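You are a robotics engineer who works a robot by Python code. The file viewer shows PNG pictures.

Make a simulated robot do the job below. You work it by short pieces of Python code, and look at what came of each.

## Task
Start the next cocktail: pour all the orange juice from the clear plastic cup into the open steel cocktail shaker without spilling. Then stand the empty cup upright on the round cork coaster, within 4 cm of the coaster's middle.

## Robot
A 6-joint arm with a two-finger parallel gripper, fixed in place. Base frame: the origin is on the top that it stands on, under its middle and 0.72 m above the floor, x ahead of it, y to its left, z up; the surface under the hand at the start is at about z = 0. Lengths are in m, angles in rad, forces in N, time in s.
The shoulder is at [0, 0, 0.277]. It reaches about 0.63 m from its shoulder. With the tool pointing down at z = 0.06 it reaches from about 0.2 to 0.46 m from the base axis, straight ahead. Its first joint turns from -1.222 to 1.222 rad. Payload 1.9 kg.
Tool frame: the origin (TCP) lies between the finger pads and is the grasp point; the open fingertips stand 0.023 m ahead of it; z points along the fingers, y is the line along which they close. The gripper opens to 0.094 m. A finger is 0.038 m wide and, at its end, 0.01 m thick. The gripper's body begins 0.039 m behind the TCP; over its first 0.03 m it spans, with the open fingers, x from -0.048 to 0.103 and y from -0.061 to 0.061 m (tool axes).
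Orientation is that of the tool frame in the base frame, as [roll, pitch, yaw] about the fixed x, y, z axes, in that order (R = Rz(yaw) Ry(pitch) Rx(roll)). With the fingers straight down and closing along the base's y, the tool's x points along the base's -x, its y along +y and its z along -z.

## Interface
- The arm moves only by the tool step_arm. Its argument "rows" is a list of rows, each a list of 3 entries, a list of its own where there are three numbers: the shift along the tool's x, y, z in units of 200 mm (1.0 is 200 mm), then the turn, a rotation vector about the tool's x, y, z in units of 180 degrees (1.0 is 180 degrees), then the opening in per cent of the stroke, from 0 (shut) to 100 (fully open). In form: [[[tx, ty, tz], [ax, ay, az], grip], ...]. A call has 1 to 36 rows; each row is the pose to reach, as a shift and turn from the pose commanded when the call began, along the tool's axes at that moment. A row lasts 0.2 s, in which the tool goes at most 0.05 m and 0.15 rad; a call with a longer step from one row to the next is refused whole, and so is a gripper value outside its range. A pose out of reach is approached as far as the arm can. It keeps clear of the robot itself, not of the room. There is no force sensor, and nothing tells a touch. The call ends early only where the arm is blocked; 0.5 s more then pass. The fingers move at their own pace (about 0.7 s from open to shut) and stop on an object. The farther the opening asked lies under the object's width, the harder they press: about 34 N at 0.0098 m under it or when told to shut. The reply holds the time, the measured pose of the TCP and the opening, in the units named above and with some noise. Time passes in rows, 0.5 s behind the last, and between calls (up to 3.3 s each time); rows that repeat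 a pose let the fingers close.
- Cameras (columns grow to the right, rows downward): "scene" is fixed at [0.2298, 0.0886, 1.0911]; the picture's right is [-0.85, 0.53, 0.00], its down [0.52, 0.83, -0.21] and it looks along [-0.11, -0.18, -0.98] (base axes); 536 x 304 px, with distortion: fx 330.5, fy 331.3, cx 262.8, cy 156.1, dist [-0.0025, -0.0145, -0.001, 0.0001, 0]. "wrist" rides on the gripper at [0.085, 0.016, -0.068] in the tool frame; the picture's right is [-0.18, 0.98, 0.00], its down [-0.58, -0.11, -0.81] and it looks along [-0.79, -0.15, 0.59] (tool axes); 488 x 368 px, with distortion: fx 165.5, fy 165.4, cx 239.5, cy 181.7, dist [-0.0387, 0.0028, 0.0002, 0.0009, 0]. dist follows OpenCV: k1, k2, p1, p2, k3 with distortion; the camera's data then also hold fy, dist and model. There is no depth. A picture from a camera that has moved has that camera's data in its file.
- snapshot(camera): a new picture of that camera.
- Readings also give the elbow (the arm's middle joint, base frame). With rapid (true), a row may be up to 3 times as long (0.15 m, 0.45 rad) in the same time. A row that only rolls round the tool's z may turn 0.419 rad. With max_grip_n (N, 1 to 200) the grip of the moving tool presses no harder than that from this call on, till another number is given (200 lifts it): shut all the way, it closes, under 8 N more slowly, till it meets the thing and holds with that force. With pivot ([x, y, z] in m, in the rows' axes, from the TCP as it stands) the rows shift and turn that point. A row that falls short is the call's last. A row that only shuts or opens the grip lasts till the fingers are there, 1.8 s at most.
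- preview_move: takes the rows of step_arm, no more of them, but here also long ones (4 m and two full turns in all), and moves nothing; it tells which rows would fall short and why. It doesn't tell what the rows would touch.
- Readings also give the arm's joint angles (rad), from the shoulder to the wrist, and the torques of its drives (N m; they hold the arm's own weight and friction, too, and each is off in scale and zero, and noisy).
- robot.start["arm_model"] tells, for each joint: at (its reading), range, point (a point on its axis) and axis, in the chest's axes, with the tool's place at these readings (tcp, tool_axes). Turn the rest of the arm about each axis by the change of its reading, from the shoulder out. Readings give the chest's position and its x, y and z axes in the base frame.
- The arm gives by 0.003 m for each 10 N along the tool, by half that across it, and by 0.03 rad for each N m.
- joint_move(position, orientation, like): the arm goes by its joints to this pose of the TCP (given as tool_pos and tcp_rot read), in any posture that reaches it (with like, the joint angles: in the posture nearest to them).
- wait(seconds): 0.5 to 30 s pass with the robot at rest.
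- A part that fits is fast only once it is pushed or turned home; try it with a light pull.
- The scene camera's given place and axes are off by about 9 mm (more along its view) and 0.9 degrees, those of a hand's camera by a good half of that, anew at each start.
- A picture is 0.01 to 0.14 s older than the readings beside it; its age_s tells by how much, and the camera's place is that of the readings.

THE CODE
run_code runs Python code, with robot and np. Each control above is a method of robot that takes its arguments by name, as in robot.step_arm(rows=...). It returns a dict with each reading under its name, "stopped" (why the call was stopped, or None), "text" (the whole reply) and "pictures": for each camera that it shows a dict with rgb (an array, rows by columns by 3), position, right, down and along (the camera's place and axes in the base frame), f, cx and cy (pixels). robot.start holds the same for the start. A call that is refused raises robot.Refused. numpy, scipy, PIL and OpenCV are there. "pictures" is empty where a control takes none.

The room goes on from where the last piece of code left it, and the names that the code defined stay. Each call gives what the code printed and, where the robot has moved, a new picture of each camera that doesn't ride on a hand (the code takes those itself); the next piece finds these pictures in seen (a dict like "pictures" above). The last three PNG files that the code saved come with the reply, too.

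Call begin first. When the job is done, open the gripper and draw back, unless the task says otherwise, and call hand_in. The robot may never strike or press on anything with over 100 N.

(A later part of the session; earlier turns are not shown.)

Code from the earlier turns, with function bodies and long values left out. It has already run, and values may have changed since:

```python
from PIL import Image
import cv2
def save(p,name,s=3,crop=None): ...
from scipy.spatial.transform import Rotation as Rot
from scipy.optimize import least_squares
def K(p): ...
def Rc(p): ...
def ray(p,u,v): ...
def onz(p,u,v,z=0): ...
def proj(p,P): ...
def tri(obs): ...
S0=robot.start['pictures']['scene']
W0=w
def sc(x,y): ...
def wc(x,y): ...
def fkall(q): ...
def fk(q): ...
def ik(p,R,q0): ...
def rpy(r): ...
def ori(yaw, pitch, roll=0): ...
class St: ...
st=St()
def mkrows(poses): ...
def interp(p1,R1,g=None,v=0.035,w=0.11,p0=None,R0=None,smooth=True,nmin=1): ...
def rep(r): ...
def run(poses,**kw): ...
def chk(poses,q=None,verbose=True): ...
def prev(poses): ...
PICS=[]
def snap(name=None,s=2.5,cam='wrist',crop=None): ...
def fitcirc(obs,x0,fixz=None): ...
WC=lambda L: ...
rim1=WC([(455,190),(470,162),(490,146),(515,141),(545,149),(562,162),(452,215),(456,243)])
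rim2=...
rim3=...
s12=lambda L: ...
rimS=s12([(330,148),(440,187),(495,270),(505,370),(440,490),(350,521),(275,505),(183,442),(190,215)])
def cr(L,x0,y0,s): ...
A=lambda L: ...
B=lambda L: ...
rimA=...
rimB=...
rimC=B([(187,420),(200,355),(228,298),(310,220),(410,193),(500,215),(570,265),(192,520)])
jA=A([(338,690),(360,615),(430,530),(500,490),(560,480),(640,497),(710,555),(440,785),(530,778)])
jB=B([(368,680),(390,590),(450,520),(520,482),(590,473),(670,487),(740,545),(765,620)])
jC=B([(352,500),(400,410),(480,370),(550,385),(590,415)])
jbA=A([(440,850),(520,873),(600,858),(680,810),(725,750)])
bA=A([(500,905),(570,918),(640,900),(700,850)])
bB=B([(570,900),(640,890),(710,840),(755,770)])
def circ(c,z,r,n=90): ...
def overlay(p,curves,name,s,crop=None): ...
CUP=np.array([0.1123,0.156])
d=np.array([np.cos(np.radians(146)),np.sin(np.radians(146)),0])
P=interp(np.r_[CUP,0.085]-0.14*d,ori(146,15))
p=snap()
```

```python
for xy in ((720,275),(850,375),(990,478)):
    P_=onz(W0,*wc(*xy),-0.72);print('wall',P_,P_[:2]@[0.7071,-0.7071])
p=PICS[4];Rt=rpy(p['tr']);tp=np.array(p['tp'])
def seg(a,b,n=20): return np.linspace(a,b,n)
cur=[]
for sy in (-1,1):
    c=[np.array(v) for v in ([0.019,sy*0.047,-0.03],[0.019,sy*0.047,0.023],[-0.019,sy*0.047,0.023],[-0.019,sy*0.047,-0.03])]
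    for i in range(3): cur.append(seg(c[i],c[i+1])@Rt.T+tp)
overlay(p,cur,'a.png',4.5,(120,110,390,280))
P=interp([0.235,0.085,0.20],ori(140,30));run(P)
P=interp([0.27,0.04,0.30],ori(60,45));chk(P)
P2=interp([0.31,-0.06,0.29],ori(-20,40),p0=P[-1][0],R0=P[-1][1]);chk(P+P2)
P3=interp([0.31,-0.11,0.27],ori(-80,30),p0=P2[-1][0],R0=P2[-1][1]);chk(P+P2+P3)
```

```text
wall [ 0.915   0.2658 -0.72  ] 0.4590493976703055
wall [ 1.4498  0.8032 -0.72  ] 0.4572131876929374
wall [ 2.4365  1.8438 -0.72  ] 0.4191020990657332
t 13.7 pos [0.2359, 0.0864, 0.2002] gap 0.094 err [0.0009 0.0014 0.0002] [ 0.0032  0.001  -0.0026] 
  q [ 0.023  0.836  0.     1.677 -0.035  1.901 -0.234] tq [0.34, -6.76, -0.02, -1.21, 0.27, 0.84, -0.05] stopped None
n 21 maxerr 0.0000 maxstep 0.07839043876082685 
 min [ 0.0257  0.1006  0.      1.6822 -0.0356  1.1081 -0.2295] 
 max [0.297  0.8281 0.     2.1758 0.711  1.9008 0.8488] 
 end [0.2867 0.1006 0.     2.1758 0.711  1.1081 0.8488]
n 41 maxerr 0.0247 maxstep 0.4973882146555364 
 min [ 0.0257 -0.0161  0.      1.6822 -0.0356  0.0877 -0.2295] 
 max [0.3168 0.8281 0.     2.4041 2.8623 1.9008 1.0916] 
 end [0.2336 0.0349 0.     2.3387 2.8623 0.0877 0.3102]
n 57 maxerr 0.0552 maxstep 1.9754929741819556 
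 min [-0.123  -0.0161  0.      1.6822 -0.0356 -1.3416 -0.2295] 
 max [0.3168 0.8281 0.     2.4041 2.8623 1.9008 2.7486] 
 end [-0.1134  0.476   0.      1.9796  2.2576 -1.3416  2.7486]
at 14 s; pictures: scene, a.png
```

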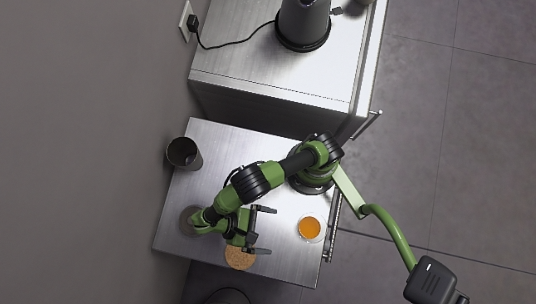

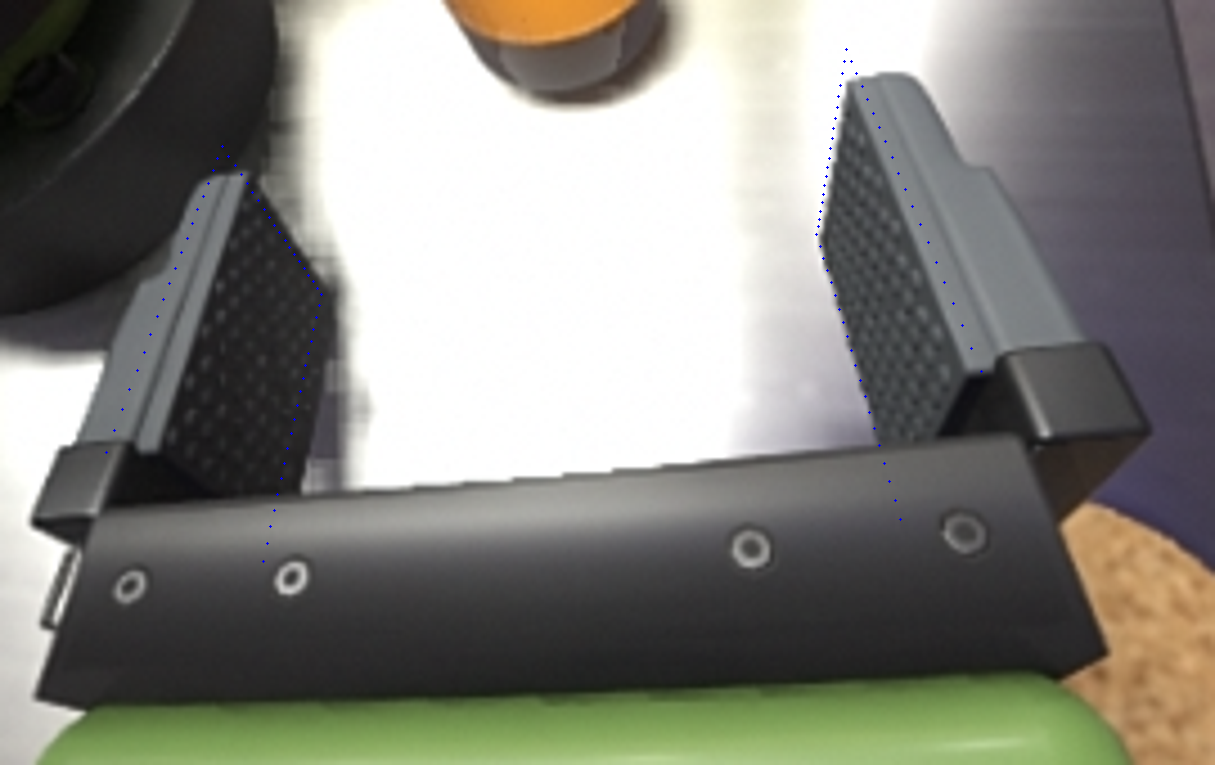

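```python
SH=np.array([0.316,-0.219]);SHZ=0.175
PITCH=15
def hv(yaw): return np.array([np.cos(np.radians(yaw)),np.sin(np.radians(yaw)),0])
# cup frame: origin base centre, z up, x = heading of tool. tool in cup frame:
def toolincup(pitch=15,hc=0.059,zc=0.014,xc=0.015):
    R=ori(0,pitch);return np.array([0,0,hc])-R@np.array([xc,0,zc]),R
TC=toolincup();print(TC)
def cup2tool(pc,Rcup,T=None):
    T=T or TC;return pc+Rcup@T[0],Rcup@T[1]
def Rz(a): return Rot.from_euler('z',a,degrees=True).as_matrix()
def Rx(a): return Rot.from_euler('x',a,degrees=True).as_matrix()
LIP=np.array([0,0.0455,0.080])
def pourpose(lip,yaw,tilt):
    Rcup=Rz(yaw)@Rx(-tilt);return np.array(lip)-Rcup@LIP,Rcup
q=np.array([-0.28,1.35,0,1.95,0.5,1.45,-0.5])
def show(pc,Rcup,tag):
    global q
    p,R=cup2tool(pc,Rcup);q,e=ik(p,R,q);print(tag,p,'wrist',p-0.167*R[:,2],q,'%.4f'%e)
show(np.r_[CUP,0],Rz(146),'grasp')
for pc,yaw in (([.125,.147,.05],146),([.16,.11,.07],160),([.185,.05,.09],180),([.19,0,.10],200),([.2,-.05,.12],220),([.22,-.09,.15],240),([.25,-.11,.2],260),([.25,-.2,.21],265)):
    show(np.array(pc),Rz(yaw),yaw)
q00=q.copy()
for yaw in (255,270,285):
    q=q00.copy()
    for t in (0,30,60,90,110,130):
        show(*pourpose(np.r_[SH,SHZ+(0.04 if t>50 else 0.1)],yaw,t),(yaw,t))
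```

```text
(array([-0.0174,  0.    ,  0.0481]), array([[ 0.2588,  0.    ,  0.9659],
       [ 0.    , -1.    ,  0.    ],
       [ 0.9659,  0.    , -0.2588]]))
grasp [0.1267 0.1463 0.0481] wrist [0.2605 0.0561 0.0914] [-0.2122  1.4066  0.      1.814   0.3906  1.4899 -0.492 ] 0.0000
146 [0.1394 0.1373 0.0981] wrist [0.2732 0.0471 0.1414] [-0.1708  1.2168  0.      1.9111  0.2975  1.572  -0.4544] 0.0000
160 [0.1764 0.104  0.1181] wrist [0.3279 0.0489 0.1614] [-0.1481  1.1996  0.      1.6443 -0.1381  1.9132 -0.4765] 0.0000
180 [0.2024 0.05   0.1381] wrist [0.3637 0.05   0.1814] [-0.1367  1.2006  0.      1.4425 -0.6828  2.266  -0.7514] 0.0000
200 [0.2064 0.006  0.1481] wrist [0.3579 0.0611 0.1914] [-0.1692  1.1579  0.      1.4899 -0.9881  2.2528 -0.897 ] 0.0000
220 [ 0.2133 -0.0388  0.1681] wrist [0.3369 0.0649 0.2114] [-0.1903  1.0482  0.      1.6564 -1.205   2.0911 -0.9207] 0.0000
240 [ 0.2287 -0.0749  0.1981] wrist [0.3094 0.0648 0.2414] [-0.2064  0.895   0.      1.8545 -1.4242  1.9208 -0.9093] 0.0000
260 [ 0.253  -0.0929  0.2481] wrist [0.281  0.066  0.2914] [-0.2307  0.6717  0.      2.0237 -1.6661  1.8146 -0.9778] 0.0000
265 [ 0.2515 -0.1827  0.2581] wrist [ 0.2656 -0.022   0.3014] [ 0.0824  0.5905  0.      2.1421 -1.9318  1.5903 -0.893 ] 0.0000
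(255, 0) [ 0.2766 -0.1904  0.2431] wrist [ 0.3183 -0.0346  0.2864] [ 0.1082  0.7586  0.      1.8407 -1.827   1.7109 -1.0636] 0.0000
(255, 30) [ 0.2671 -0.1879  0.2702] wrist [ 0.3297 -0.0376  0.3076] [ 0.1137  0.7265  0.      1.7606 -1.8186  1.8925 -1.7699] 0.0000
(255, 60) [ 0.2719 -0.1892  0.2385] wrist [ 0.3498 -0.043   0.2601] [ 0.1224  0.9167  0.      1.6325 -1.8781  2.044  -2.2982] 0.0000
(255, 90) [ 0.2897 -0.1939  0.2605] wrist [ 0.3732 -0.0493  0.2605] [ 0.1302  0.9667  0.      1.5046 -2.0773  2.2537 -3.002 ] 0.0059
(255, 110) [ 0.3066 -0.1985  0.2687] wrist [ 0.3876 -0.0532  0.2539] [ 0.1304  0.9288  0.      1.7034 -2.1076  2.1154 -3.002 ] 0.0533
(255, 130) [ 0.3252 -0.2034  0.2703] wrist [ 0.3989 -0.0562  0.2426] [ 0.137   0.9212  0.      1.8721 -2.1826  2.0082 -3.002 ] 0.1006
(270, 0) [ 0.2705 -0.2016  0.2431] wrist [ 0.2705 -0.0403  0.2864] [ 0.1477  0.6582  0.      2.1092 -2.0516  1.5139 -0.829 ] 0.0000
(270, 30) [ 0.2607 -0.2016  0.2702] wrist [ 0.2823 -0.0403  0.3076] [ 0.1417  0.6102  0.      2.0363 -1.9598  1.6362 -1.5354] 0.0000
(270, 60) [ 0.2657 -0.2016  0.2385] wrist [ 0.3031 -0.0403  0.2601] [ 0.1321  0.8121  0.      1.9247 -1.9929  1.7977 -2.0275] 0.0000
(270, 90) [ 0.2841 -0.2016  0.2605] wrist [ 0.3274 -0.0403  0.2605] [ 0.1224  0.8613  0.      1.7792 -2.1139  2.0072 -2.7331] 0.0000
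(270, 110) [ 0.3016 -0.2016  0.2687] wrist [ 0.3422 -0.0403  0.2539] [ 0.1209  0.8849  0.      1.7994 -2.226   2.0479 -3.002 ] 0.0201
(270, 130) [ 0.3208 -0.2016  0.2703] wrist [ 0.3539 -0.0403  0.2426] [ 0.1297  0.8831  0.      1.9656 -2.338   1.9838 -3.002 ] 0.0694
(285, 0) [ 0.2675 -0.214   0.2431] wrist [ 0.2258 -0.0582  0.2864] [ 0.2519  0.5878  0.      2.3227 -2.4245  1.423  -0.6224] 0.0000
(285, 30) [ 0.258  -0.2165  0.2702] wrist [ 0.2372 -0.0551  0.3076] [ 0.2281  0.5205  0.      2.26   -2.2495  1.4643 -1.3193] 0.0000
(285, 60) [ 0.2629 -0.2152  0.2385] wrist [ 0.2573 -0.0497  0.2601] [ 0.1907  0.7376  0.      2.1689 -2.2634  1.6682 -1.7986] 0.0000
(285, 90) [ 0.2807 -0.2104  0.2605] wrist [ 0.2807 -0.0434  0.2605] [ 0.1534  0.7709  0.      2.0487 -2.2991  1.8434 -2.4718] 0.0000
(285, 110) [ 0.2976 -0.2059  0.2687] wrist [ 0.2951 -0.0396  0.2539] [ 0.1332  0.8185  0.      1.9687 -2.3794  1.9566 -2.8981] 0.0000
(285, 130) [ 0.3162 -0.2009  0.2703] wrist [ 0.3064 -0.0366  0.2426] [ 0.1401  0.8388  0.      2.0682 -2.5194  1.9728 -3.002 ] 0.0393
at 14 s; pictures: none, as the robot has not moved
```

```python
from scipy.interpolate import PchipInterpolator
def path(way,fn,v=0.02,w=0.07,g=None):
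    way=np.array(way,float);g=st.g if g is None else g
    def cost(a,b):
        (p0,R0),(p1,R1)=fn(a),fn(b)
        return max(np.linalg.norm(p1-p0)/v,Rot.from_matrix(R0.T@R1).magnitude()/w)
    s=np.r_[0,np.cumsum([max(cost(a,b),1e-3) for a,b in zip(way[:-1],way[1:])])]
    sp=PchipInterpolator(s,way);L=s[-1]
    na=min(6,max(2,int(L/2)));n=int(np.ceil(L+na))
    vel=np.minimum(1,np.minimum((np.arange(n)+.5)/na,(n-np.arange(n)-.5)/na));vel=(1-np.cos(np.pi*vel))/2
    ss=np.cumsum(vel)/vel.sum()*L
    return [(*fn(sp(x)),g) for x in ss]
fT=lambda a:(np.array(a[:3]),ori(a[3],a[4]))
P=path([[.235,.085,.20,140,30],[.19,.07,.17,170,20],[.205,.01,.165,200,15],[.215,-.04,.18,220,15],[.23,-.07,.21,240,15],[.255,-.09,.25,262,15],[.27,-.10,.26,275,18]],fT,v=0.03,w=0.1)
chk(P);prev(P)
```

```text
n 30 maxerr 0.0000 maxstep 0.12247656480071922 
 min [-0.2458  0.5461  0.      1.5146 -1.7905  1.6048 -0.9814] 
 max [ 0.0225  1.1014  0.      2.1563 -0.0412  2.3108 -0.2358] 
 end [-0.2236  0.5461  0.      2.1563 -1.7905  1.6048 -0.9244]
every row is in reach
at 14 s; pictures: scene
```

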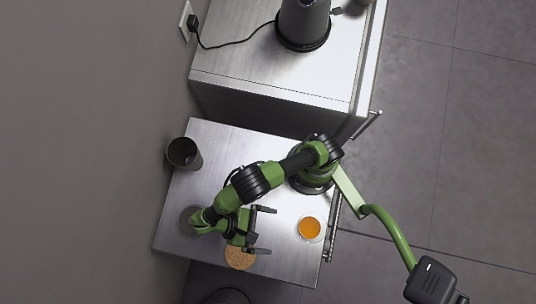

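```python
run(P[:18]);snap('s1.png',4,'scene',(130,80,400,304))
run(interp(*P[18][:2],nmin=2)+P[19:]);snap('w1.png')
P=interp([0.345,-0.12,0.25],ori(262,22));chk(P);run(P);snap('w2.png')
```

```text
t 17.8 pos [0.2184, -0.0455, 0.1837] gap 0.094 err [ 0.001   0.0014 -0.0007] [ 0.0051 -0.0006 -0.0027] 
  q [-0.192  0.991  0.     1.688 -1.269  2.098 -0.965] tq [-0.36, -6.79, -0.06, -0.54, -0.29, 0.43, 0.01] stopped None
t 20.6 pos [0.2711, -0.1002, 0.2597] gap 0.094 err [ 0.0011 -0.0002 -0.0003] [ 0.0005  0.0015 -0.0018] 
  q [-0.223  0.553  0.     2.15  -1.789  1.606 -0.925] tq [0.42, -4.85, -0.07, -1.71, -0.47, 0.44, -0.03] stopped None
n 4 maxerr 0.0000 maxstep 0.23806599137613782 
 min [-0.1998  0.5798  0.      1.5139 -1.7714  1.6149 -1.3318] 
 max [-0.0907  0.8201  0.      2.0738 -1.684   1.7643 -0.9757] 
 end [-0.0907  0.8201  0.      1.5139 -1.684   1.7643 -1.3318]
t 22.0 pos [0.3448, -0.119, 0.2479] gap 0.094 err [-0.0002  0.001  -0.0021] [ 0.0003  0.0032 -0.0025] 
  q [-0.093  0.826  0.     1.51  -1.681  1.765 -1.333] tq [-0.1, -7.46, 0.0, -2.27, -0.56, 0.15, 0.01] stopped None
at 22 s; pictures: scene, s1.png, w1.png, w2.png
```

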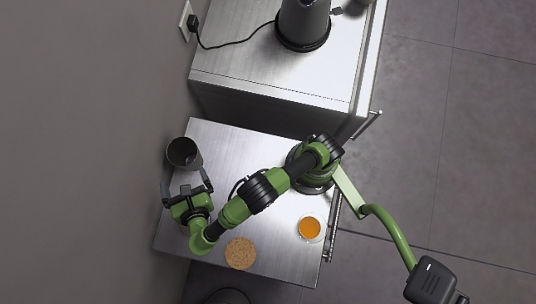

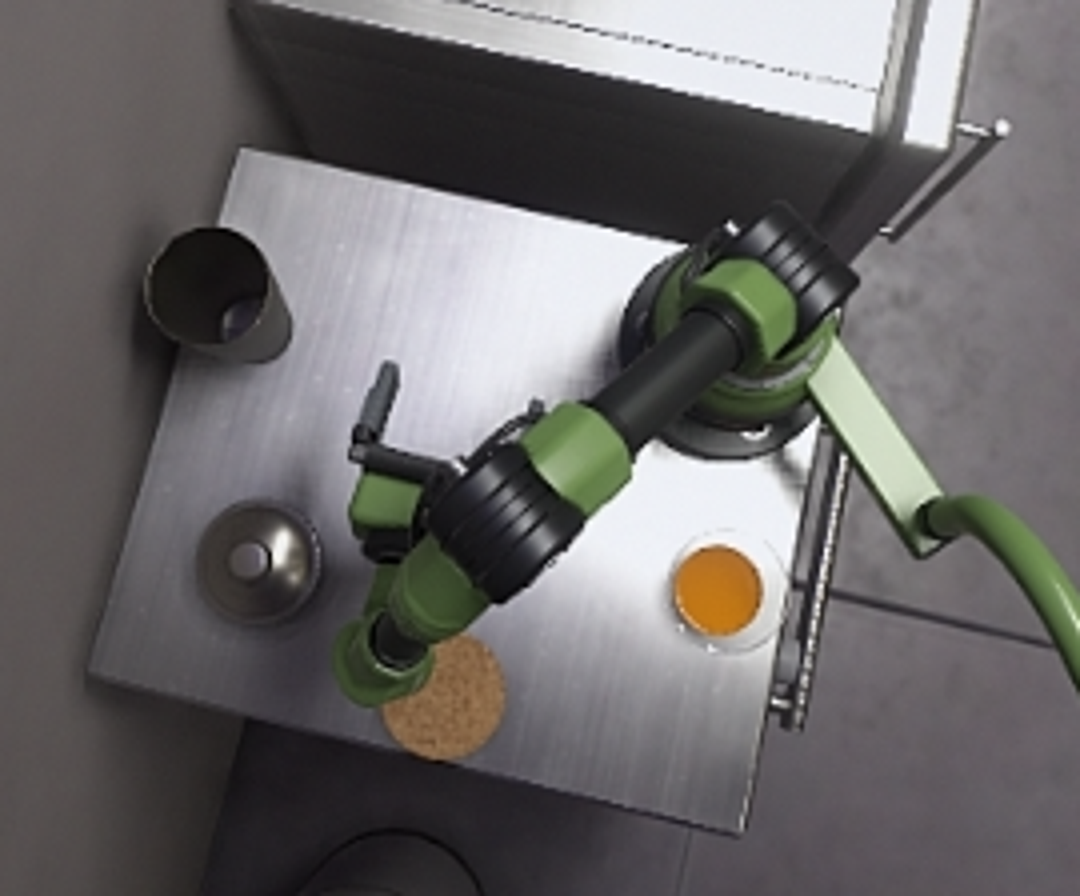

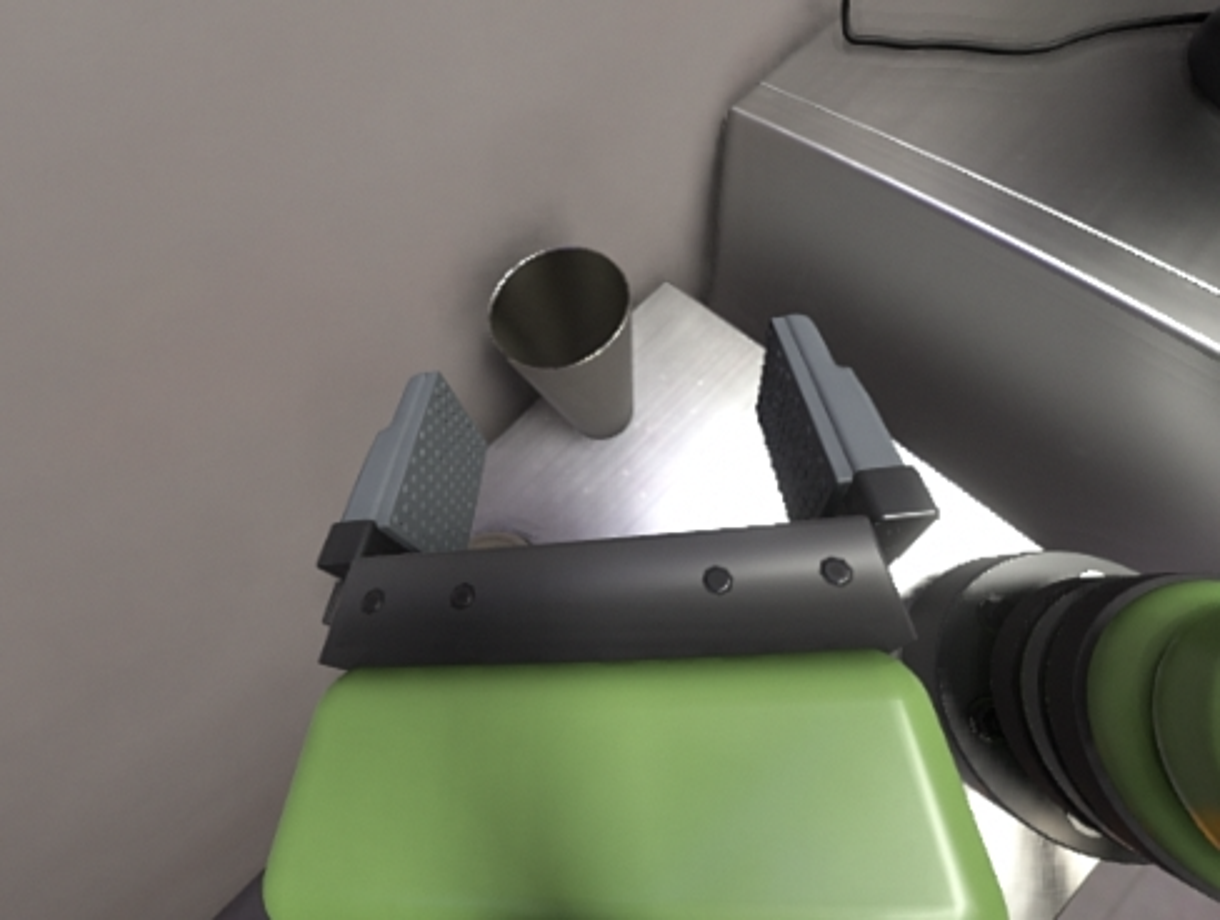

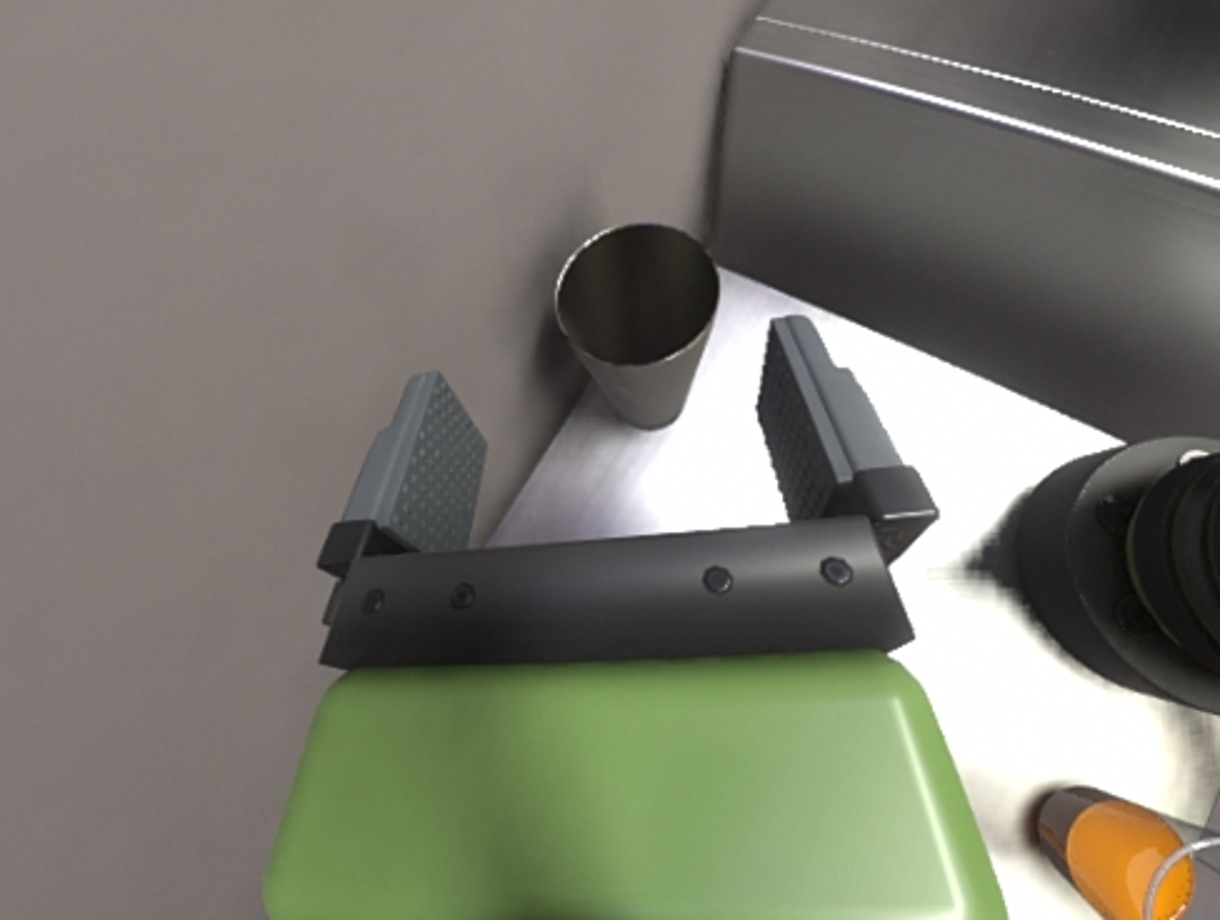

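```python
P=interp([0.28,-0.13,0.30],ori(285,15));run(P)
pp,RR=cup2tool(*pourpose([0.305,-0.15,0.26],290,90));print(pp)
P=interp(pp,RR);chk(P);prev(P);run(P);snap('w3.png');snap('s1.png',8,'scene',(130,110,270,250))
```

```text
t 23.9 pos [0.2815, -0.1304, 0.2988] gap 0.094 err [ 0.0015 -0.0004 -0.0012] [-0.0013  0.0011 -0.0004] 
  q [-0.108  0.391  0.     2.239 -2.012  1.508 -0.972] tq [-0.14, -5.08, -0.06, -2.1, -0.35, 0.43, 0.04] stopped None
[ 0.2691 -0.1445  0.3055]
n 23 maxerr 0.0000 maxstep 0.10931334576727592 
 min [-0.108   0.3813  0.      2.1694 -2.1876  1.5082 -2.5763] 
 max [-0.0856  0.5529  0.      2.2422 -1.9915  1.9101 -0.9848] 
 end [-0.0856  0.5529  0.      2.1983 -2.1876  1.9101 -2.5763]
every row is in reach
t 28.8 pos [0.2699, -0.1438, 0.3048] gap 0.094 err [ 0.0008  0.0007 -0.0007] [-0.0006 -0.0021 -0.0013] 
  q [-0.089  0.56   0.     2.192 -2.185  1.913 -2.576] tq [0.14, -4.84, -0.09, -1.18, -0.42, 0.58, -0.02] stopped None
at 29 s; pictures: scene, w3.png, s1.png
```

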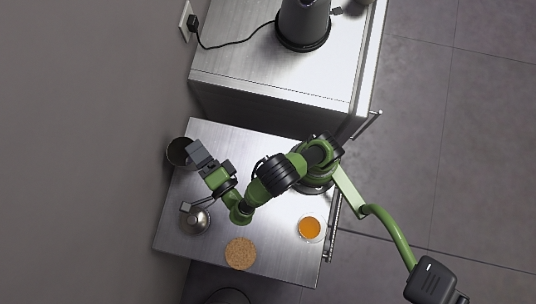

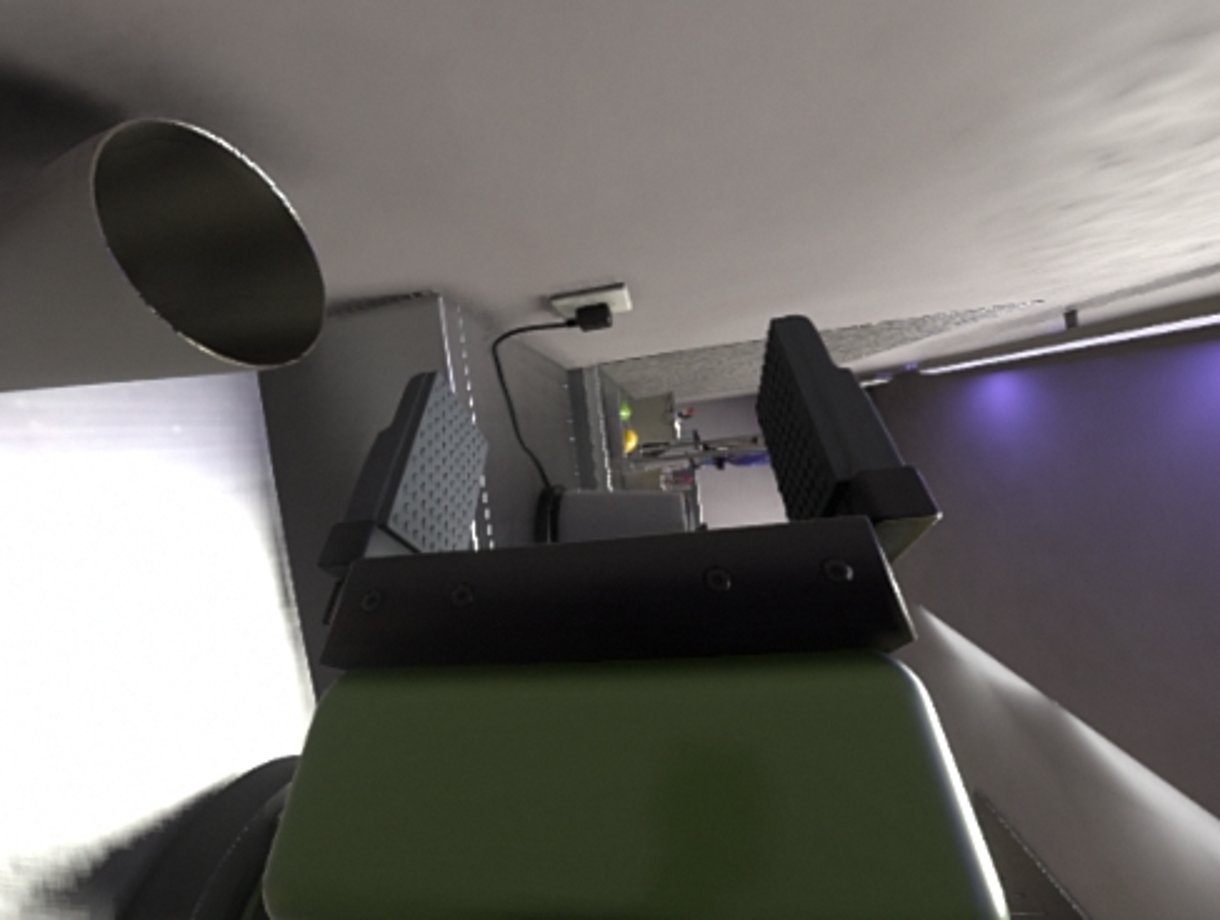

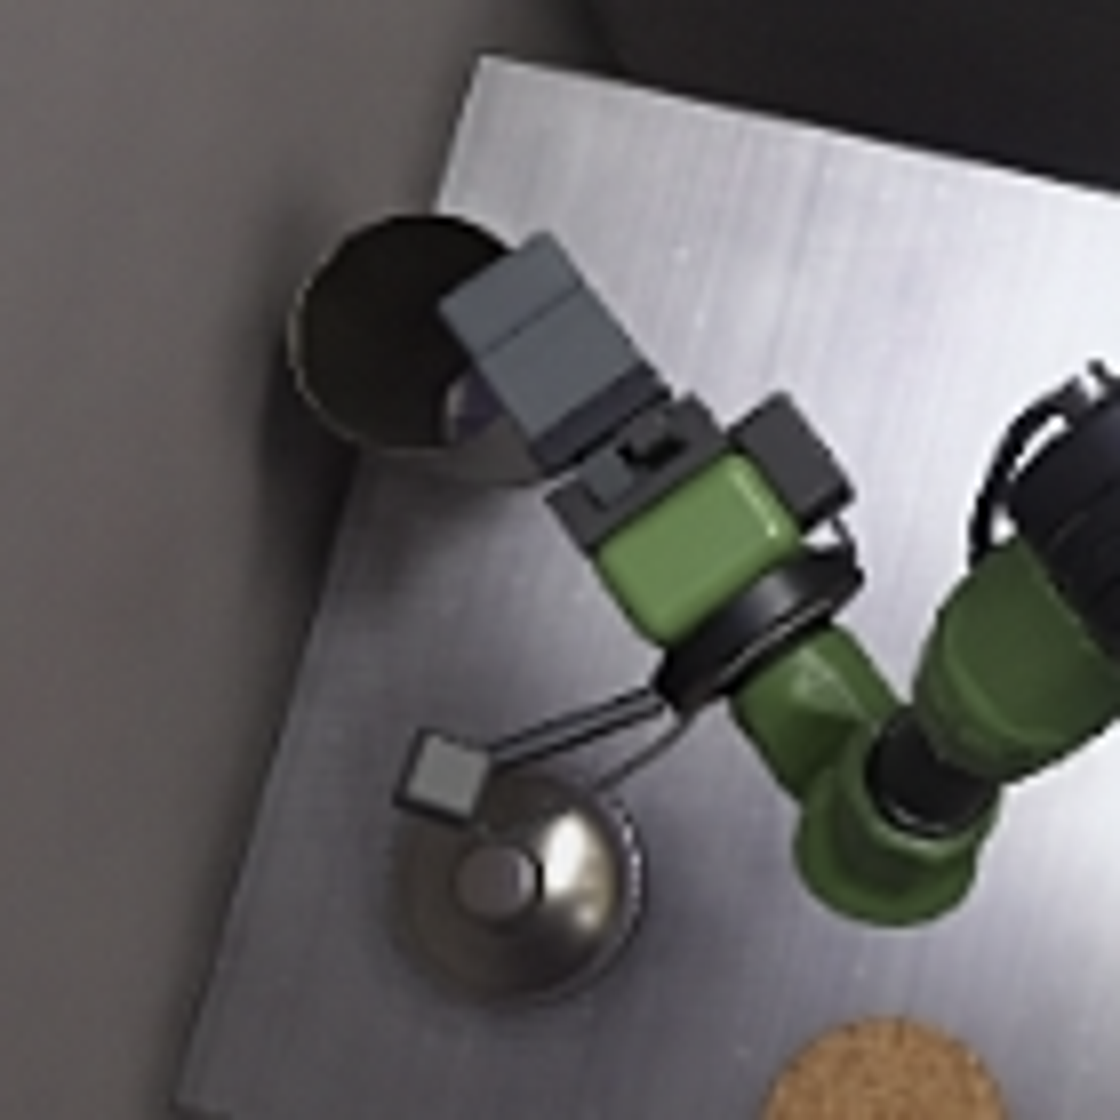

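```python
for i,p in enumerate(PICS): print(i,p['cam'],p['tp'])
ps=PICS[-1];Rt=rpy(ps['tr']);tp=np.array(ps['tp'])
for nm,xy,y in (('tip1',(440,305),.052),('tip2',(545,232),.052),('rail1',(545,497),.055),('rail2',(690,395),.055),('box1',(782,393),.02),('box2',(855,490),.02),('ring',(862,575),0),('cam1',(395,800),.03),('cam2',(422,730),.03),('cam3',(470,825),.03),('wrist',(895,925),0),('w2',(795,850),0)):
    u,v=cr([xy],130,110,8)[0];print(nm,Rt.T@(onz(ps,u,v,tp[2]+y)-tp))
sh6=WC([(490,312),(498,285),(520,262),(545,250),(570,247),(600,253),(622,272),(631,300),(622,330),(595,355),(560,367),(525,365),(500,345)])
sh7=WC([(556,298),(565,265),(590,238),(620,226),(650,223),(685,232),(708,252),(719,285),(712,320),(690,345),(660,361),(625,365),(590,355),(566,331)])
sh8=WC([(93,185),(100,145),(120,125),(150,119),(200,130),(250,163),(290,210),(320,270),(325,310),(312,345),(290,364),(255,367),(200,345),(150,303),(110,250)])
sh0=WC([(333,290),(342,270),(370,262),(400,272),(425,298),(430,320),(415,338),(385,341),(355,327)])
rim4=cr([(224,455),(240,392),(300,315),(400,250),(500,215),(600,202),(700,212),(770,250),(808,310),(808,380),(770,450),(690,515),(600,560),(500,590),(420,598),(325,581),(255,540)],160,0,7)
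print(fitcirc([(PICS[6],sh6),(PICS[7],sh7),(PICS[8],sh8),(PICS[0],sh0)],[.316,-.219,.175,.045]))
def corr(p,c):
    Rt=rpy(p['tr']);q=dict(p);q['position']=np.array(p['position'])+Rt@c[:3]
    M=Rt@Rot.from_rotvec(c[3:6]).as_matrix()@Rt.T@Rc(p);q['right'],q['down'],q['along']=M.T;return q
c1obs=[(0,(280,194)),(6,(667,282)),(8,(257,371))]
c3obs=[(1,(742,107)),(2,(886,184)),(4,(932,201))]
def circres(p,pts,x):
    out=[]
    for u,v in pts:
        P=onz(p,u,v,x[2]);d=np.linalg.norm(P-p['position']);out.append((np.hypot(P[0]-x[0],P[1]-x[1])-x[3])/d*p['f'])
    return out
def res(x):
    c=x[:6];Q={i:corr(p,c) for i,p in enumerate(PICS) if p['cam']=='wrist'};out=[]
    for i,L in ((6,sh6),(7,sh7),(8,sh8),(0,sh0)): out+=circres(Q[i],L,x[6:10])
    for i,L in ((2,rimA),(3,rimB),(1,rimC),(4,rim4)): out+=circres(Q[i],L,x[10:14])
    for i,xy in c1obs: out+=list(proj(Q[i],np.r_[x[14:16],0])[0]-wc(*xy))
    for i,xy in c3obs: out+=list(proj(Q[i],np.r_[x[16:18],0])[0]-wc(*xy))
    out+=list(c[:3]/0.004*0.7)+list(c[3:]/0.007*0.7)
    return np.array(out)
s=least_squares(res,np.r_[np.zeros(6),.316,-.219,.175,.045,.112,.156,.079,.045,.25,-.36,.19,.32],x_scale=0.001)
print(s.x[:6],s.x[6:10],s.x[10:14],s.x[14:],np.sqrt(np.mean(s.fun**2)));CAL=s.x[:6]
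p=corr(PICS[4],CAL);Rt=rpy(p['tr']);tp=np.array(p['tp']);cur=[]
for sy in (-1,1):
    c=[np.array(v) for v in ([0.016,sy*0.047,-0.03],[0.016,sy*0.047,0.023],[-0.016,sy*0.047,0.023],[-0.016,sy*0.047,-0.03])]
    for i in range(3): cur.append(seg(c[i],c[i+1])@Rt.T+tp)
overlay(p,cur+[circ(s.x[10:12],s.x[12],s.x[13]),circ(s.x[10:12],0,0.030)],'a.png',4.5,(120,10,390,250))
```

```text
0 wrist [0.2252, 0.0035, 0.438]
1 wrist [0.242, 0.0997, 0.2694]
2 wrist [0.2311, 0.0903, 0.1389]
3 wrist [0.2313, 0.2022, 0.1388]
4 wrist [0.2284, 0.0782, 0.0835]
5 scene [0.2184, -0.0455, 0.1837]
6 wrist [0.2711, -0.1002, 0.2597]
7 wrist [0.3448, -0.119, 0.2479]
8 wrist [0.2699, -0.1438, 0.3048]
9 scene [0.2699, -0.1438, 0.3048]
tip1 [0.0143 0.052  0.0168]
tip2 [-0.022   0.052   0.0165]
rail1 [ 0.0217  0.055  -0.0477]
rail2 [-0.0276  0.0551 -0.0484]
box1 [-0.0501  0.0201 -0.0554]
box2 [-0.0503  0.0202 -0.092 ]
ring [-0.0376  0.0002 -0.1103]
cam1 [ 0.1064  0.0299 -0.0871]
cam2 [ 0.0892  0.0299 -0.0754]
cam3 [ 0.0934  0.0299 -0.1057]
wrist [ 0.0151  0.0001 -0.1989]
w2 [ 0.0258  0.0001 -0.1639]
(array([ 0.3163, -0.2147,  0.1759,  0.0409]), np.float64(1.884929794173836))
[ 0.0075 -0.0075 -0.0153 -0.0459 -0.0002  0.0246] [ 0.3213 -0.225   0.1591  0.0469] [0.1127 0.1547 0.0845 0.047 ] [ 0.2309 -0.3465  0.2106  0.3221] 1.4753473646378679
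at 29 s; pictures: a.png
```

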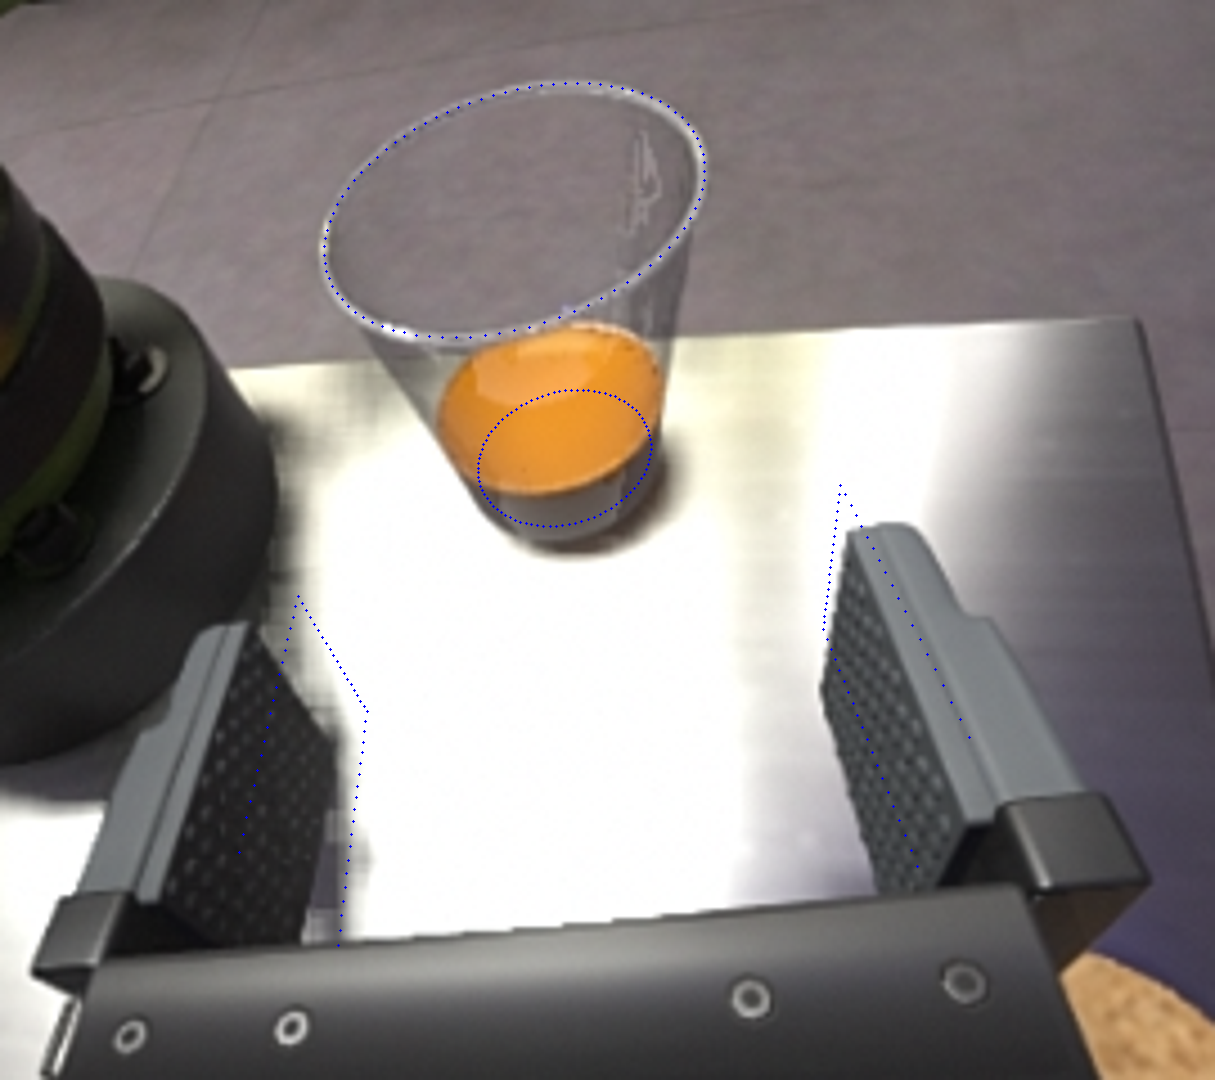

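```python
for i,xy in c1obs+c3obs: print(i,onz(PICS[i],*wc(*xy),0))
print(tri([(PICS[i],*wc(*xy)) for i,xy in c1obs]),tri([(PICS[i],*wc(*xy)) for i,xy in c3obs]))
for i,L in ((6,sh6),(7,sh7),(8,sh8),(0,sh0)):
    for z in (0.16,0.175,0.19): print(i,z,fitcirc([(PICS[i],L)],[.316,-.219,z,.045],z))
shS=[sc(*a) for a in [(146,290),(160,250),(210,226),(255,243),(271,290),(255,330),(205,347),(162,330)]]
for z in (0.16,0.175,0.19): print('S',z,fitcirc([(S0,shS)],[.316,-.219,z,.045],z))
for i in (0,1,6,8):
    p=PICS[i];Rt=rpy(p['tr']);print(Rt.T@(p['position']-np.array(p['tp'])),(Rt.T@Rc(p)).T.ravel(),p['age_s'])
print(s.fun.round(1))
```

```text
0 [ 0.2596 -0.3703  0.    ]
6 [ 0.2519 -0.3686  0.    ]
8 [ 0.2026 -0.3351  0.    ]
1 [0.1994 0.3188 0.    ]
2 [0.1981 0.3189 0.    ]
4 [0.198  0.3147 0.    ]
(array([ 0.2425, -0.2857,  0.0886]), [np.float64(0.013902457809326287), np.float64(0.011242767537109497), np.float64(0.019226725148822853)]) (array([ 0.1977,  0.3203, -0.003 ]), [np.float64(0.0013771856070106496), np.float64(0.0009619435377377279), np.float64(0.0015262673499245873)])
6 0.16 (array([ 0.3177, -0.2249,  0.16  ,  0.0443]), np.float64(0.44769413714477374))
6 0.175 (array([ 0.3128, -0.2128,  0.1746,  0.041 ]), np.float64(0.4476941392635593))
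6 0.19 (array([ 0.308 , -0.2007,  0.19  ,  0.0377]), np.float64(0.4476941371466343))
7 0.16 (array([ 0.3186, -0.225 ,  0.16  ,  0.044 ]), np.float64(0.32047214868828944))
7 0.175 (array([ 0.3198, -0.2142,  0.175 ,  0.0406]), np.float64(0.3204721486730784))
7 0.19 (array([ 0.321 , -0.2035,  0.2431,  0.0372]), np.float64(0.3204721536577403))
8 0.16 (array([ 0.3116, -0.2345,  0.16  ,  0.046 ]), np.float64(0.3268044891127314))
8 0.175 (array([ 0.3152, -0.219 ,  0.175 ,  0.0417]), np.float64(0.3268044890366483))
8 0.19 (array([ 0.3189, -0.2034,  0.1902,  0.0374]), np.float64(0.3268044890296992))
0 0.16 (array([ 0.3286, -0.2259,  0.1366,  0.0442]), np.float64(0.3196496119129524))
0 0.175 (array([ 0.3204, -0.2152,  0.175 ,  0.0423]), np.float64(0.3196496119624005))
0 0.19 (array([ 0.3123, -0.2045,  0.1866,  0.0403]), np.float64(0.319649611995898))
S 0.16 (array([ 0.312 , -0.2206,  0.16  ,  0.0455]), np.float64(0.2560089931718903))
S 0.175 (array([ 0.3107, -0.2156,  0.1734,  0.0448]), np.float64(0.25600899317415826))
S 0.19 (array([ 0.3094, -0.2106,  0.19  ,  0.0441]), np.float64(0.25600899321532283))
[ 0.0849  0.0171 -0.0681] [-0.1849  0.9828 -0.0024 -0.5797 -0.1112 -0.8072 -0.7936 -0.1479  0.5903] 0.033
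[ 0.0865  0.0169 -0.0673] [-0.1857  0.9827 -0.0023 -0.5805 -0.1116 -0.8066 -0.7928 -0.1484  0.5912] 0.038
[ 0.0849  0.0158 -0.0692] [-0.1846  0.9829 -0.0012 -0.5811 -0.1101 -0.8063 -0.7926 -0.1481  0.5915] 0.039
[ 0.0871  0.0163 -0.0691] [-0.1834  0.9831 -0.0008 -0.5817 -0.1092 -0.806  -0.7924 -0.1473  0.5919] 0.034
[ 0.3  1.2  1.3  0.9  0.1 -0.1 -0.4  0.2  0.6 -0.  -0.6 -0.2 -0.7 -0.8 -0.5 -0.2 -0.7 -0.6  0.1  0.5  0.9  1.8  1.7  1.5  0.8  0.  -1.  -0.2  0.1  0.3  0.3
  1.1  1.5  0.7  0.  -1.  -1.9 -1.  -0.5 -0.3 -0.4  0.2 -0.3 -0.   0.2 -0.2 -1.2 -1.6 -2.2 -1.7 -1.1 -0.2  0.3  0.3  0.4  0.5  0.7  0.9  0.7  0.1 -0.  -0.4
  0.1  0.1 -0.3 -0.6 -0.4 -0.4 -0.6 -0.1  0.2  0.  -0.1 -0.1 -0.6 -0.2 -0.4 -0.5 -0.3 -0.3 -0.4 -0.3 -0.2  0.1  0.7  0.4 -0.1 -1.  -0.4 -0.1  0.5  0.7  0.6
  0.5 -1.3  0.1  0.4  0.7  0.3 -0.1 -0.5 -0.3 -0.6 -0.6  0.   0.6  0.2  0.1  0.4  0.5  0.   0.1 -0.5 -5.2  6.1  4.7 -1.8 -9.  -1.   2.4 -0.8  0.3  1.7 -3.2
  1.3 -1.3 -2.7 -4.6 -0.   2.5]
at 29 s; pictures: none, as the robot has not moved
```

```python
c1obs=[(0,(280,194)),(6,(667,282))]
s=least_squares(res,np.r_[np.zeros(6),.316,-.219,.175,.045,.112,.156,.079,.045,.25,-.36,.19,.32],x_scale=0.001)
print(s.x[:6],s.x[6:10],s.x[10:14],s.x[14:],np.sqrt(np.mean(s.fun**2)));CAL=s.x[:6]
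print(s.fun.round(1))
p=corr(PICS[4],CAL);Rt=rpy(p['tr']);tp=np.array(p['tp']);cur=[]
for sy in (-1,1):
    c=[np.array(v) for v in ([0.016,sy*0.047,-0.03],[0.016,sy*0.047,0.023],[-0.016,sy*0.047,0.023],[-0.016,sy*0.047,-0.03])]
    for i in range(3): cur.append(seg(c[i],c[i+1])@Rt.T+tp)
overlay(p,cur+[circ(s.x[10:12],s.x[12],s.x[13]),circ(s.x[10:12],0,0.030)],'a.png',4.5,(120,10,390,250))
overlay(corr(PICS[7],CAL),[circ(s.x[6:8],s.x[8],s.x[9]),circ(s.x[6:8],0,0.030)],'b.png',8,(200,70,310,190))
for xy in ((722,62),(715,150),(710,230)):
    pass
print('counter corner',tri([(corr(PICS[6],CAL),*wc(735,108)),(corr(PICS[7],CAL),*wc(738,48)),(corr(PICS[8],CAL),*wc(440,296))]))
```

```text
[ 0.0058  0.0004 -0.0028  0.0009  0.0007  0.0047] [ 0.3191 -0.2257  0.1651  0.0444] [0.1109 0.1559 0.0848 0.045 ] [ 0.2526 -0.3734  0.1961  0.323 ] 0.39552469082234964
[-0.2  0.5  0.5  0.2 -0.4 -0.4 -0.3  0.6  1.2  0.7  0.   0.2 -0.7 -0.2  0.4  0.7 -0.1 -0.2 -0.1 -0.2 -0.3  0.3  0.1  0.1 -0.2 -0.4 -0.8 -0.1  0.4  0.5  0.2
  0.2  0.1 -0.6 -0.1  0.  -0.3  0.4  0.3 -0.4 -0.7  0.  -0.7 -1.1 -0.5  0.1  0.1  0.1 -0.3  0.2  0.3 -0.3  0.2  0.2  0.3  0.4  0.6  0.8  0.7  0.1  0.1 -0.2
  0.4  0.4  0.  -0.3 -0.3 -0.4 -0.7 -0.3  0.1 -0.  -0.2 -0.1 -0.6 -0.3 -0.5 -0.5 -0.2 -0.1 -0.   0.   0.   0.2  0.7  0.4 -0.2 -0.3 -0.   0.1  0.2  0.2 -0.1
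 -0.1 -0.3 -0.   0.3  0.5  0.3 -0.1 -0.3 -0.2 -0.6 -0.8 -0.3  0.2 -0.2 -0.2  0.3  0.5  0.1  0.2  0.1  0.1  0.2 -0.  -0.3  0.  -0.5  0.4  0.6 -0.6  1.   0.1
 -0.5  0.1  0.1  0.5]
counter corner (array([ 0.1919, -0.4391,  0.1254]), [np.float64(0.0006705722085319018), np.float64(0.0011080439869563274), np.float64(0.0014847623871107264)])
at 29 s; pictures: a.png, b.png
```

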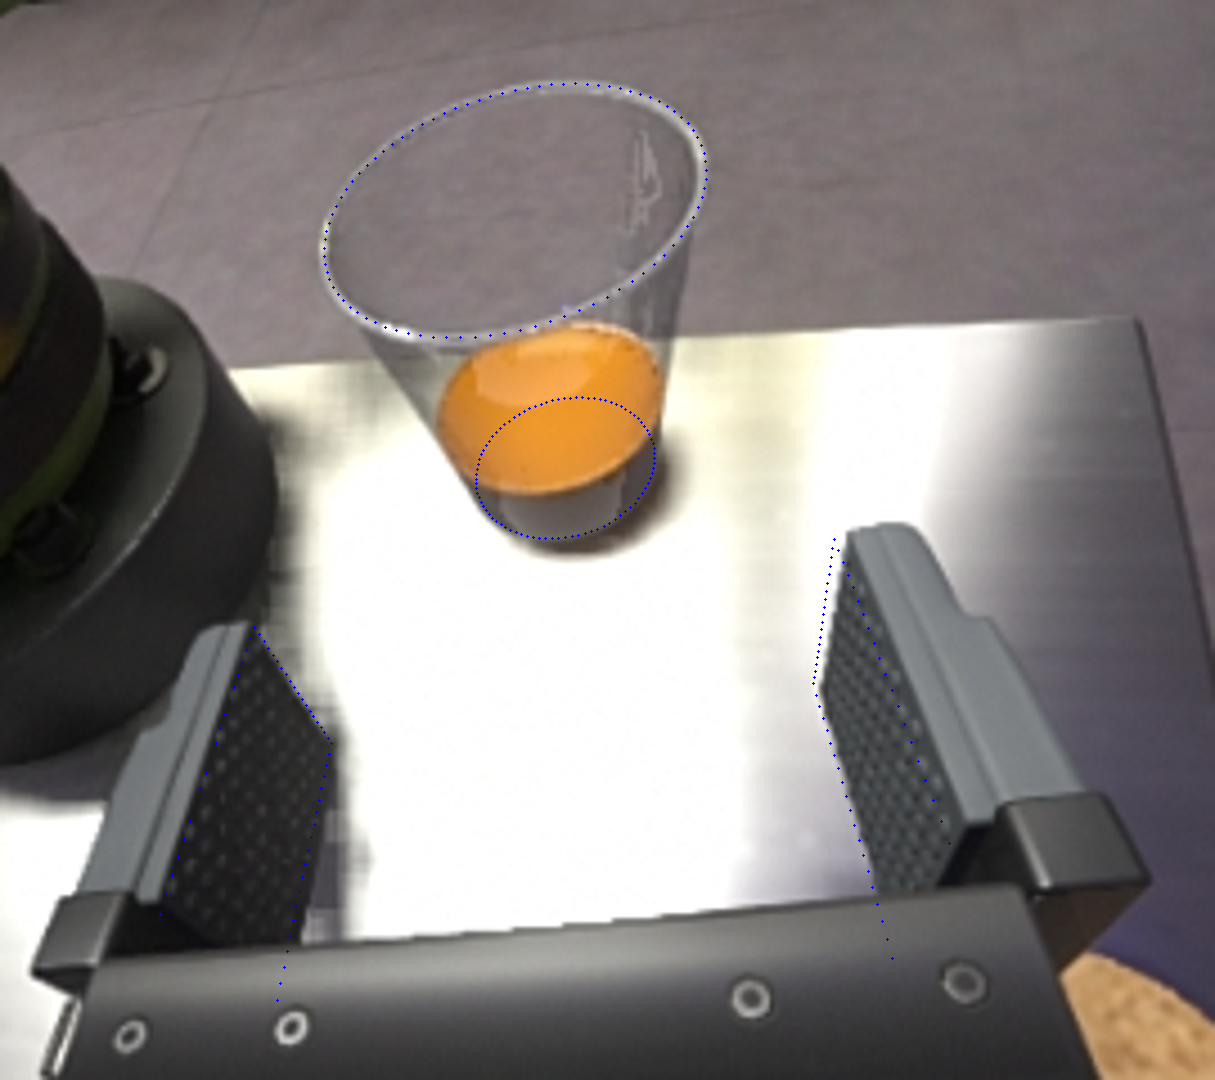

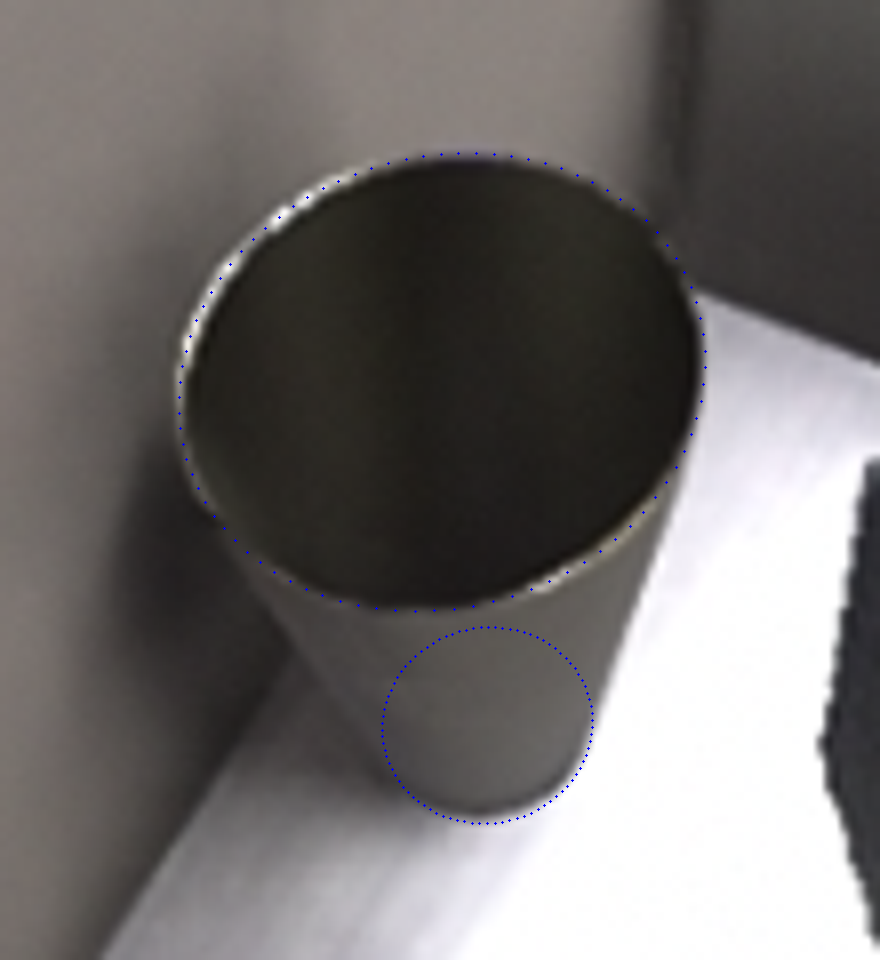

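```python
SH=np.array([0.319,-0.2255]);SHZ=0.165;SHR=0.045;CUP=np.array([0.111,0.156]);CH_=0.084
TC=toolincup(15,0.061,0.0135,0.016);print(TC)
P=interp([0.27,-0.10,0.29],ori(278,16));chk(P);run(P)
pg,Rg=cup2tool(np.r_[CUP,0],Rz(146));pre=pg-0.07*hv(146)
P=path([[.27,-.10,.29,278,16],[.255,-.085,.25,262,15],[.23,-.07,.21,240,15],[.215,-.04,.18,220,15],[.205,.01,.165,200,15],[.19,.07,.15,170,15],[.19,.10,.12,148,15]],fT,v=0.03,w=0.1)
chk(P);run(P)
P=interp(pre+[0,0,0.004],Rg,v=0.02);chk(P);run(P)
p=snap();pc=corr(p,CAL)
overlay(pc,[circ(CUP,0.0845,0.045),circ(CUP,0,0.031)],'a.png',4.5,(120,10,390,250))
```

```text
(array([-0.0172,  0.    ,  0.049 ]), array([[ 0.2588,  0.    ,  0.9659],
       [ 0.    , -1.    ,  0.    ],
       [ 0.9659,  0.    , -0.2588]]))
n 23 maxerr 0.0000 maxstep 0.10587593599037692 
 min [-0.2338  0.443   0.      2.1396 -2.1853  1.6462 -2.5698] 
 max [-0.0864  0.5528  0.      2.1974 -1.8435  1.9094 -1.0258] 
 end [-0.2338  0.443   0.      2.1758 -1.8435  1.6462 -1.0258]
t 33.7 pos [0.2702, -0.1001, 0.2896] gap 0.094 err [ 0.0002 -0.0001 -0.0004] [-0.0004 -0.0005 -0.0023] 
  q [-0.234  0.447  0.     2.173 -1.843  1.646 -1.025] tq [-0.42, -4.94, -0.04, -1.71, -0.36, 0.55, 0.03] stopped None
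n 29 maxerr 0.0000 maxstep 0.11233369485508082 
 min [-0.2629  0.4445  0.      1.5089 -1.8425  1.6475 -1.0253] 
 max [-0.0445  1.1861  0.      2.175  -0.0152  2.305  -0.4382] 
 end [-0.0445  1.1861  0.      1.6763 -0.0152  1.8695 -0.4382]
t 39.7 pos [0.1905, 0.1003, 0.1207] gap 0.094 err [0.0005 0.0003 0.0007] [ 0.0029 -0.0006 -0.0023] 
  q [-0.045  1.19   0.     1.669 -0.014  1.873 -0.442] tq [0.43, -6.68, -0.08, -0.05, 0.27, 0.7, -0.05] stopped None
n 6 maxerr 0.0000 maxstep 0.05927695423838797 
 min [-0.0539  1.2012  0.      1.5463 -0.0068  1.7437 -0.4371] 
 max [-0.0451  1.4209  0.      1.6703  0.0904  1.8581 -0.4311] 
 end [-0.0539  1.4209  0.      1.5463  0.0904  1.7437 -0.4311]
t 41.4 pos [0.1849, 0.1084, 0.053] gap 0.094 err [ 0.0016  0.0012 -0.    ] [ 0.0023 -0.0015  0.0026] 
  q [-0.056  1.426  0.     1.536  0.087  1.751 -0.433] tq [0.4, -6.04, -0.04, -0.2, 0.22, 0.7, 0.04] stopped None
at 42 s; pictures: scene, a.png
```

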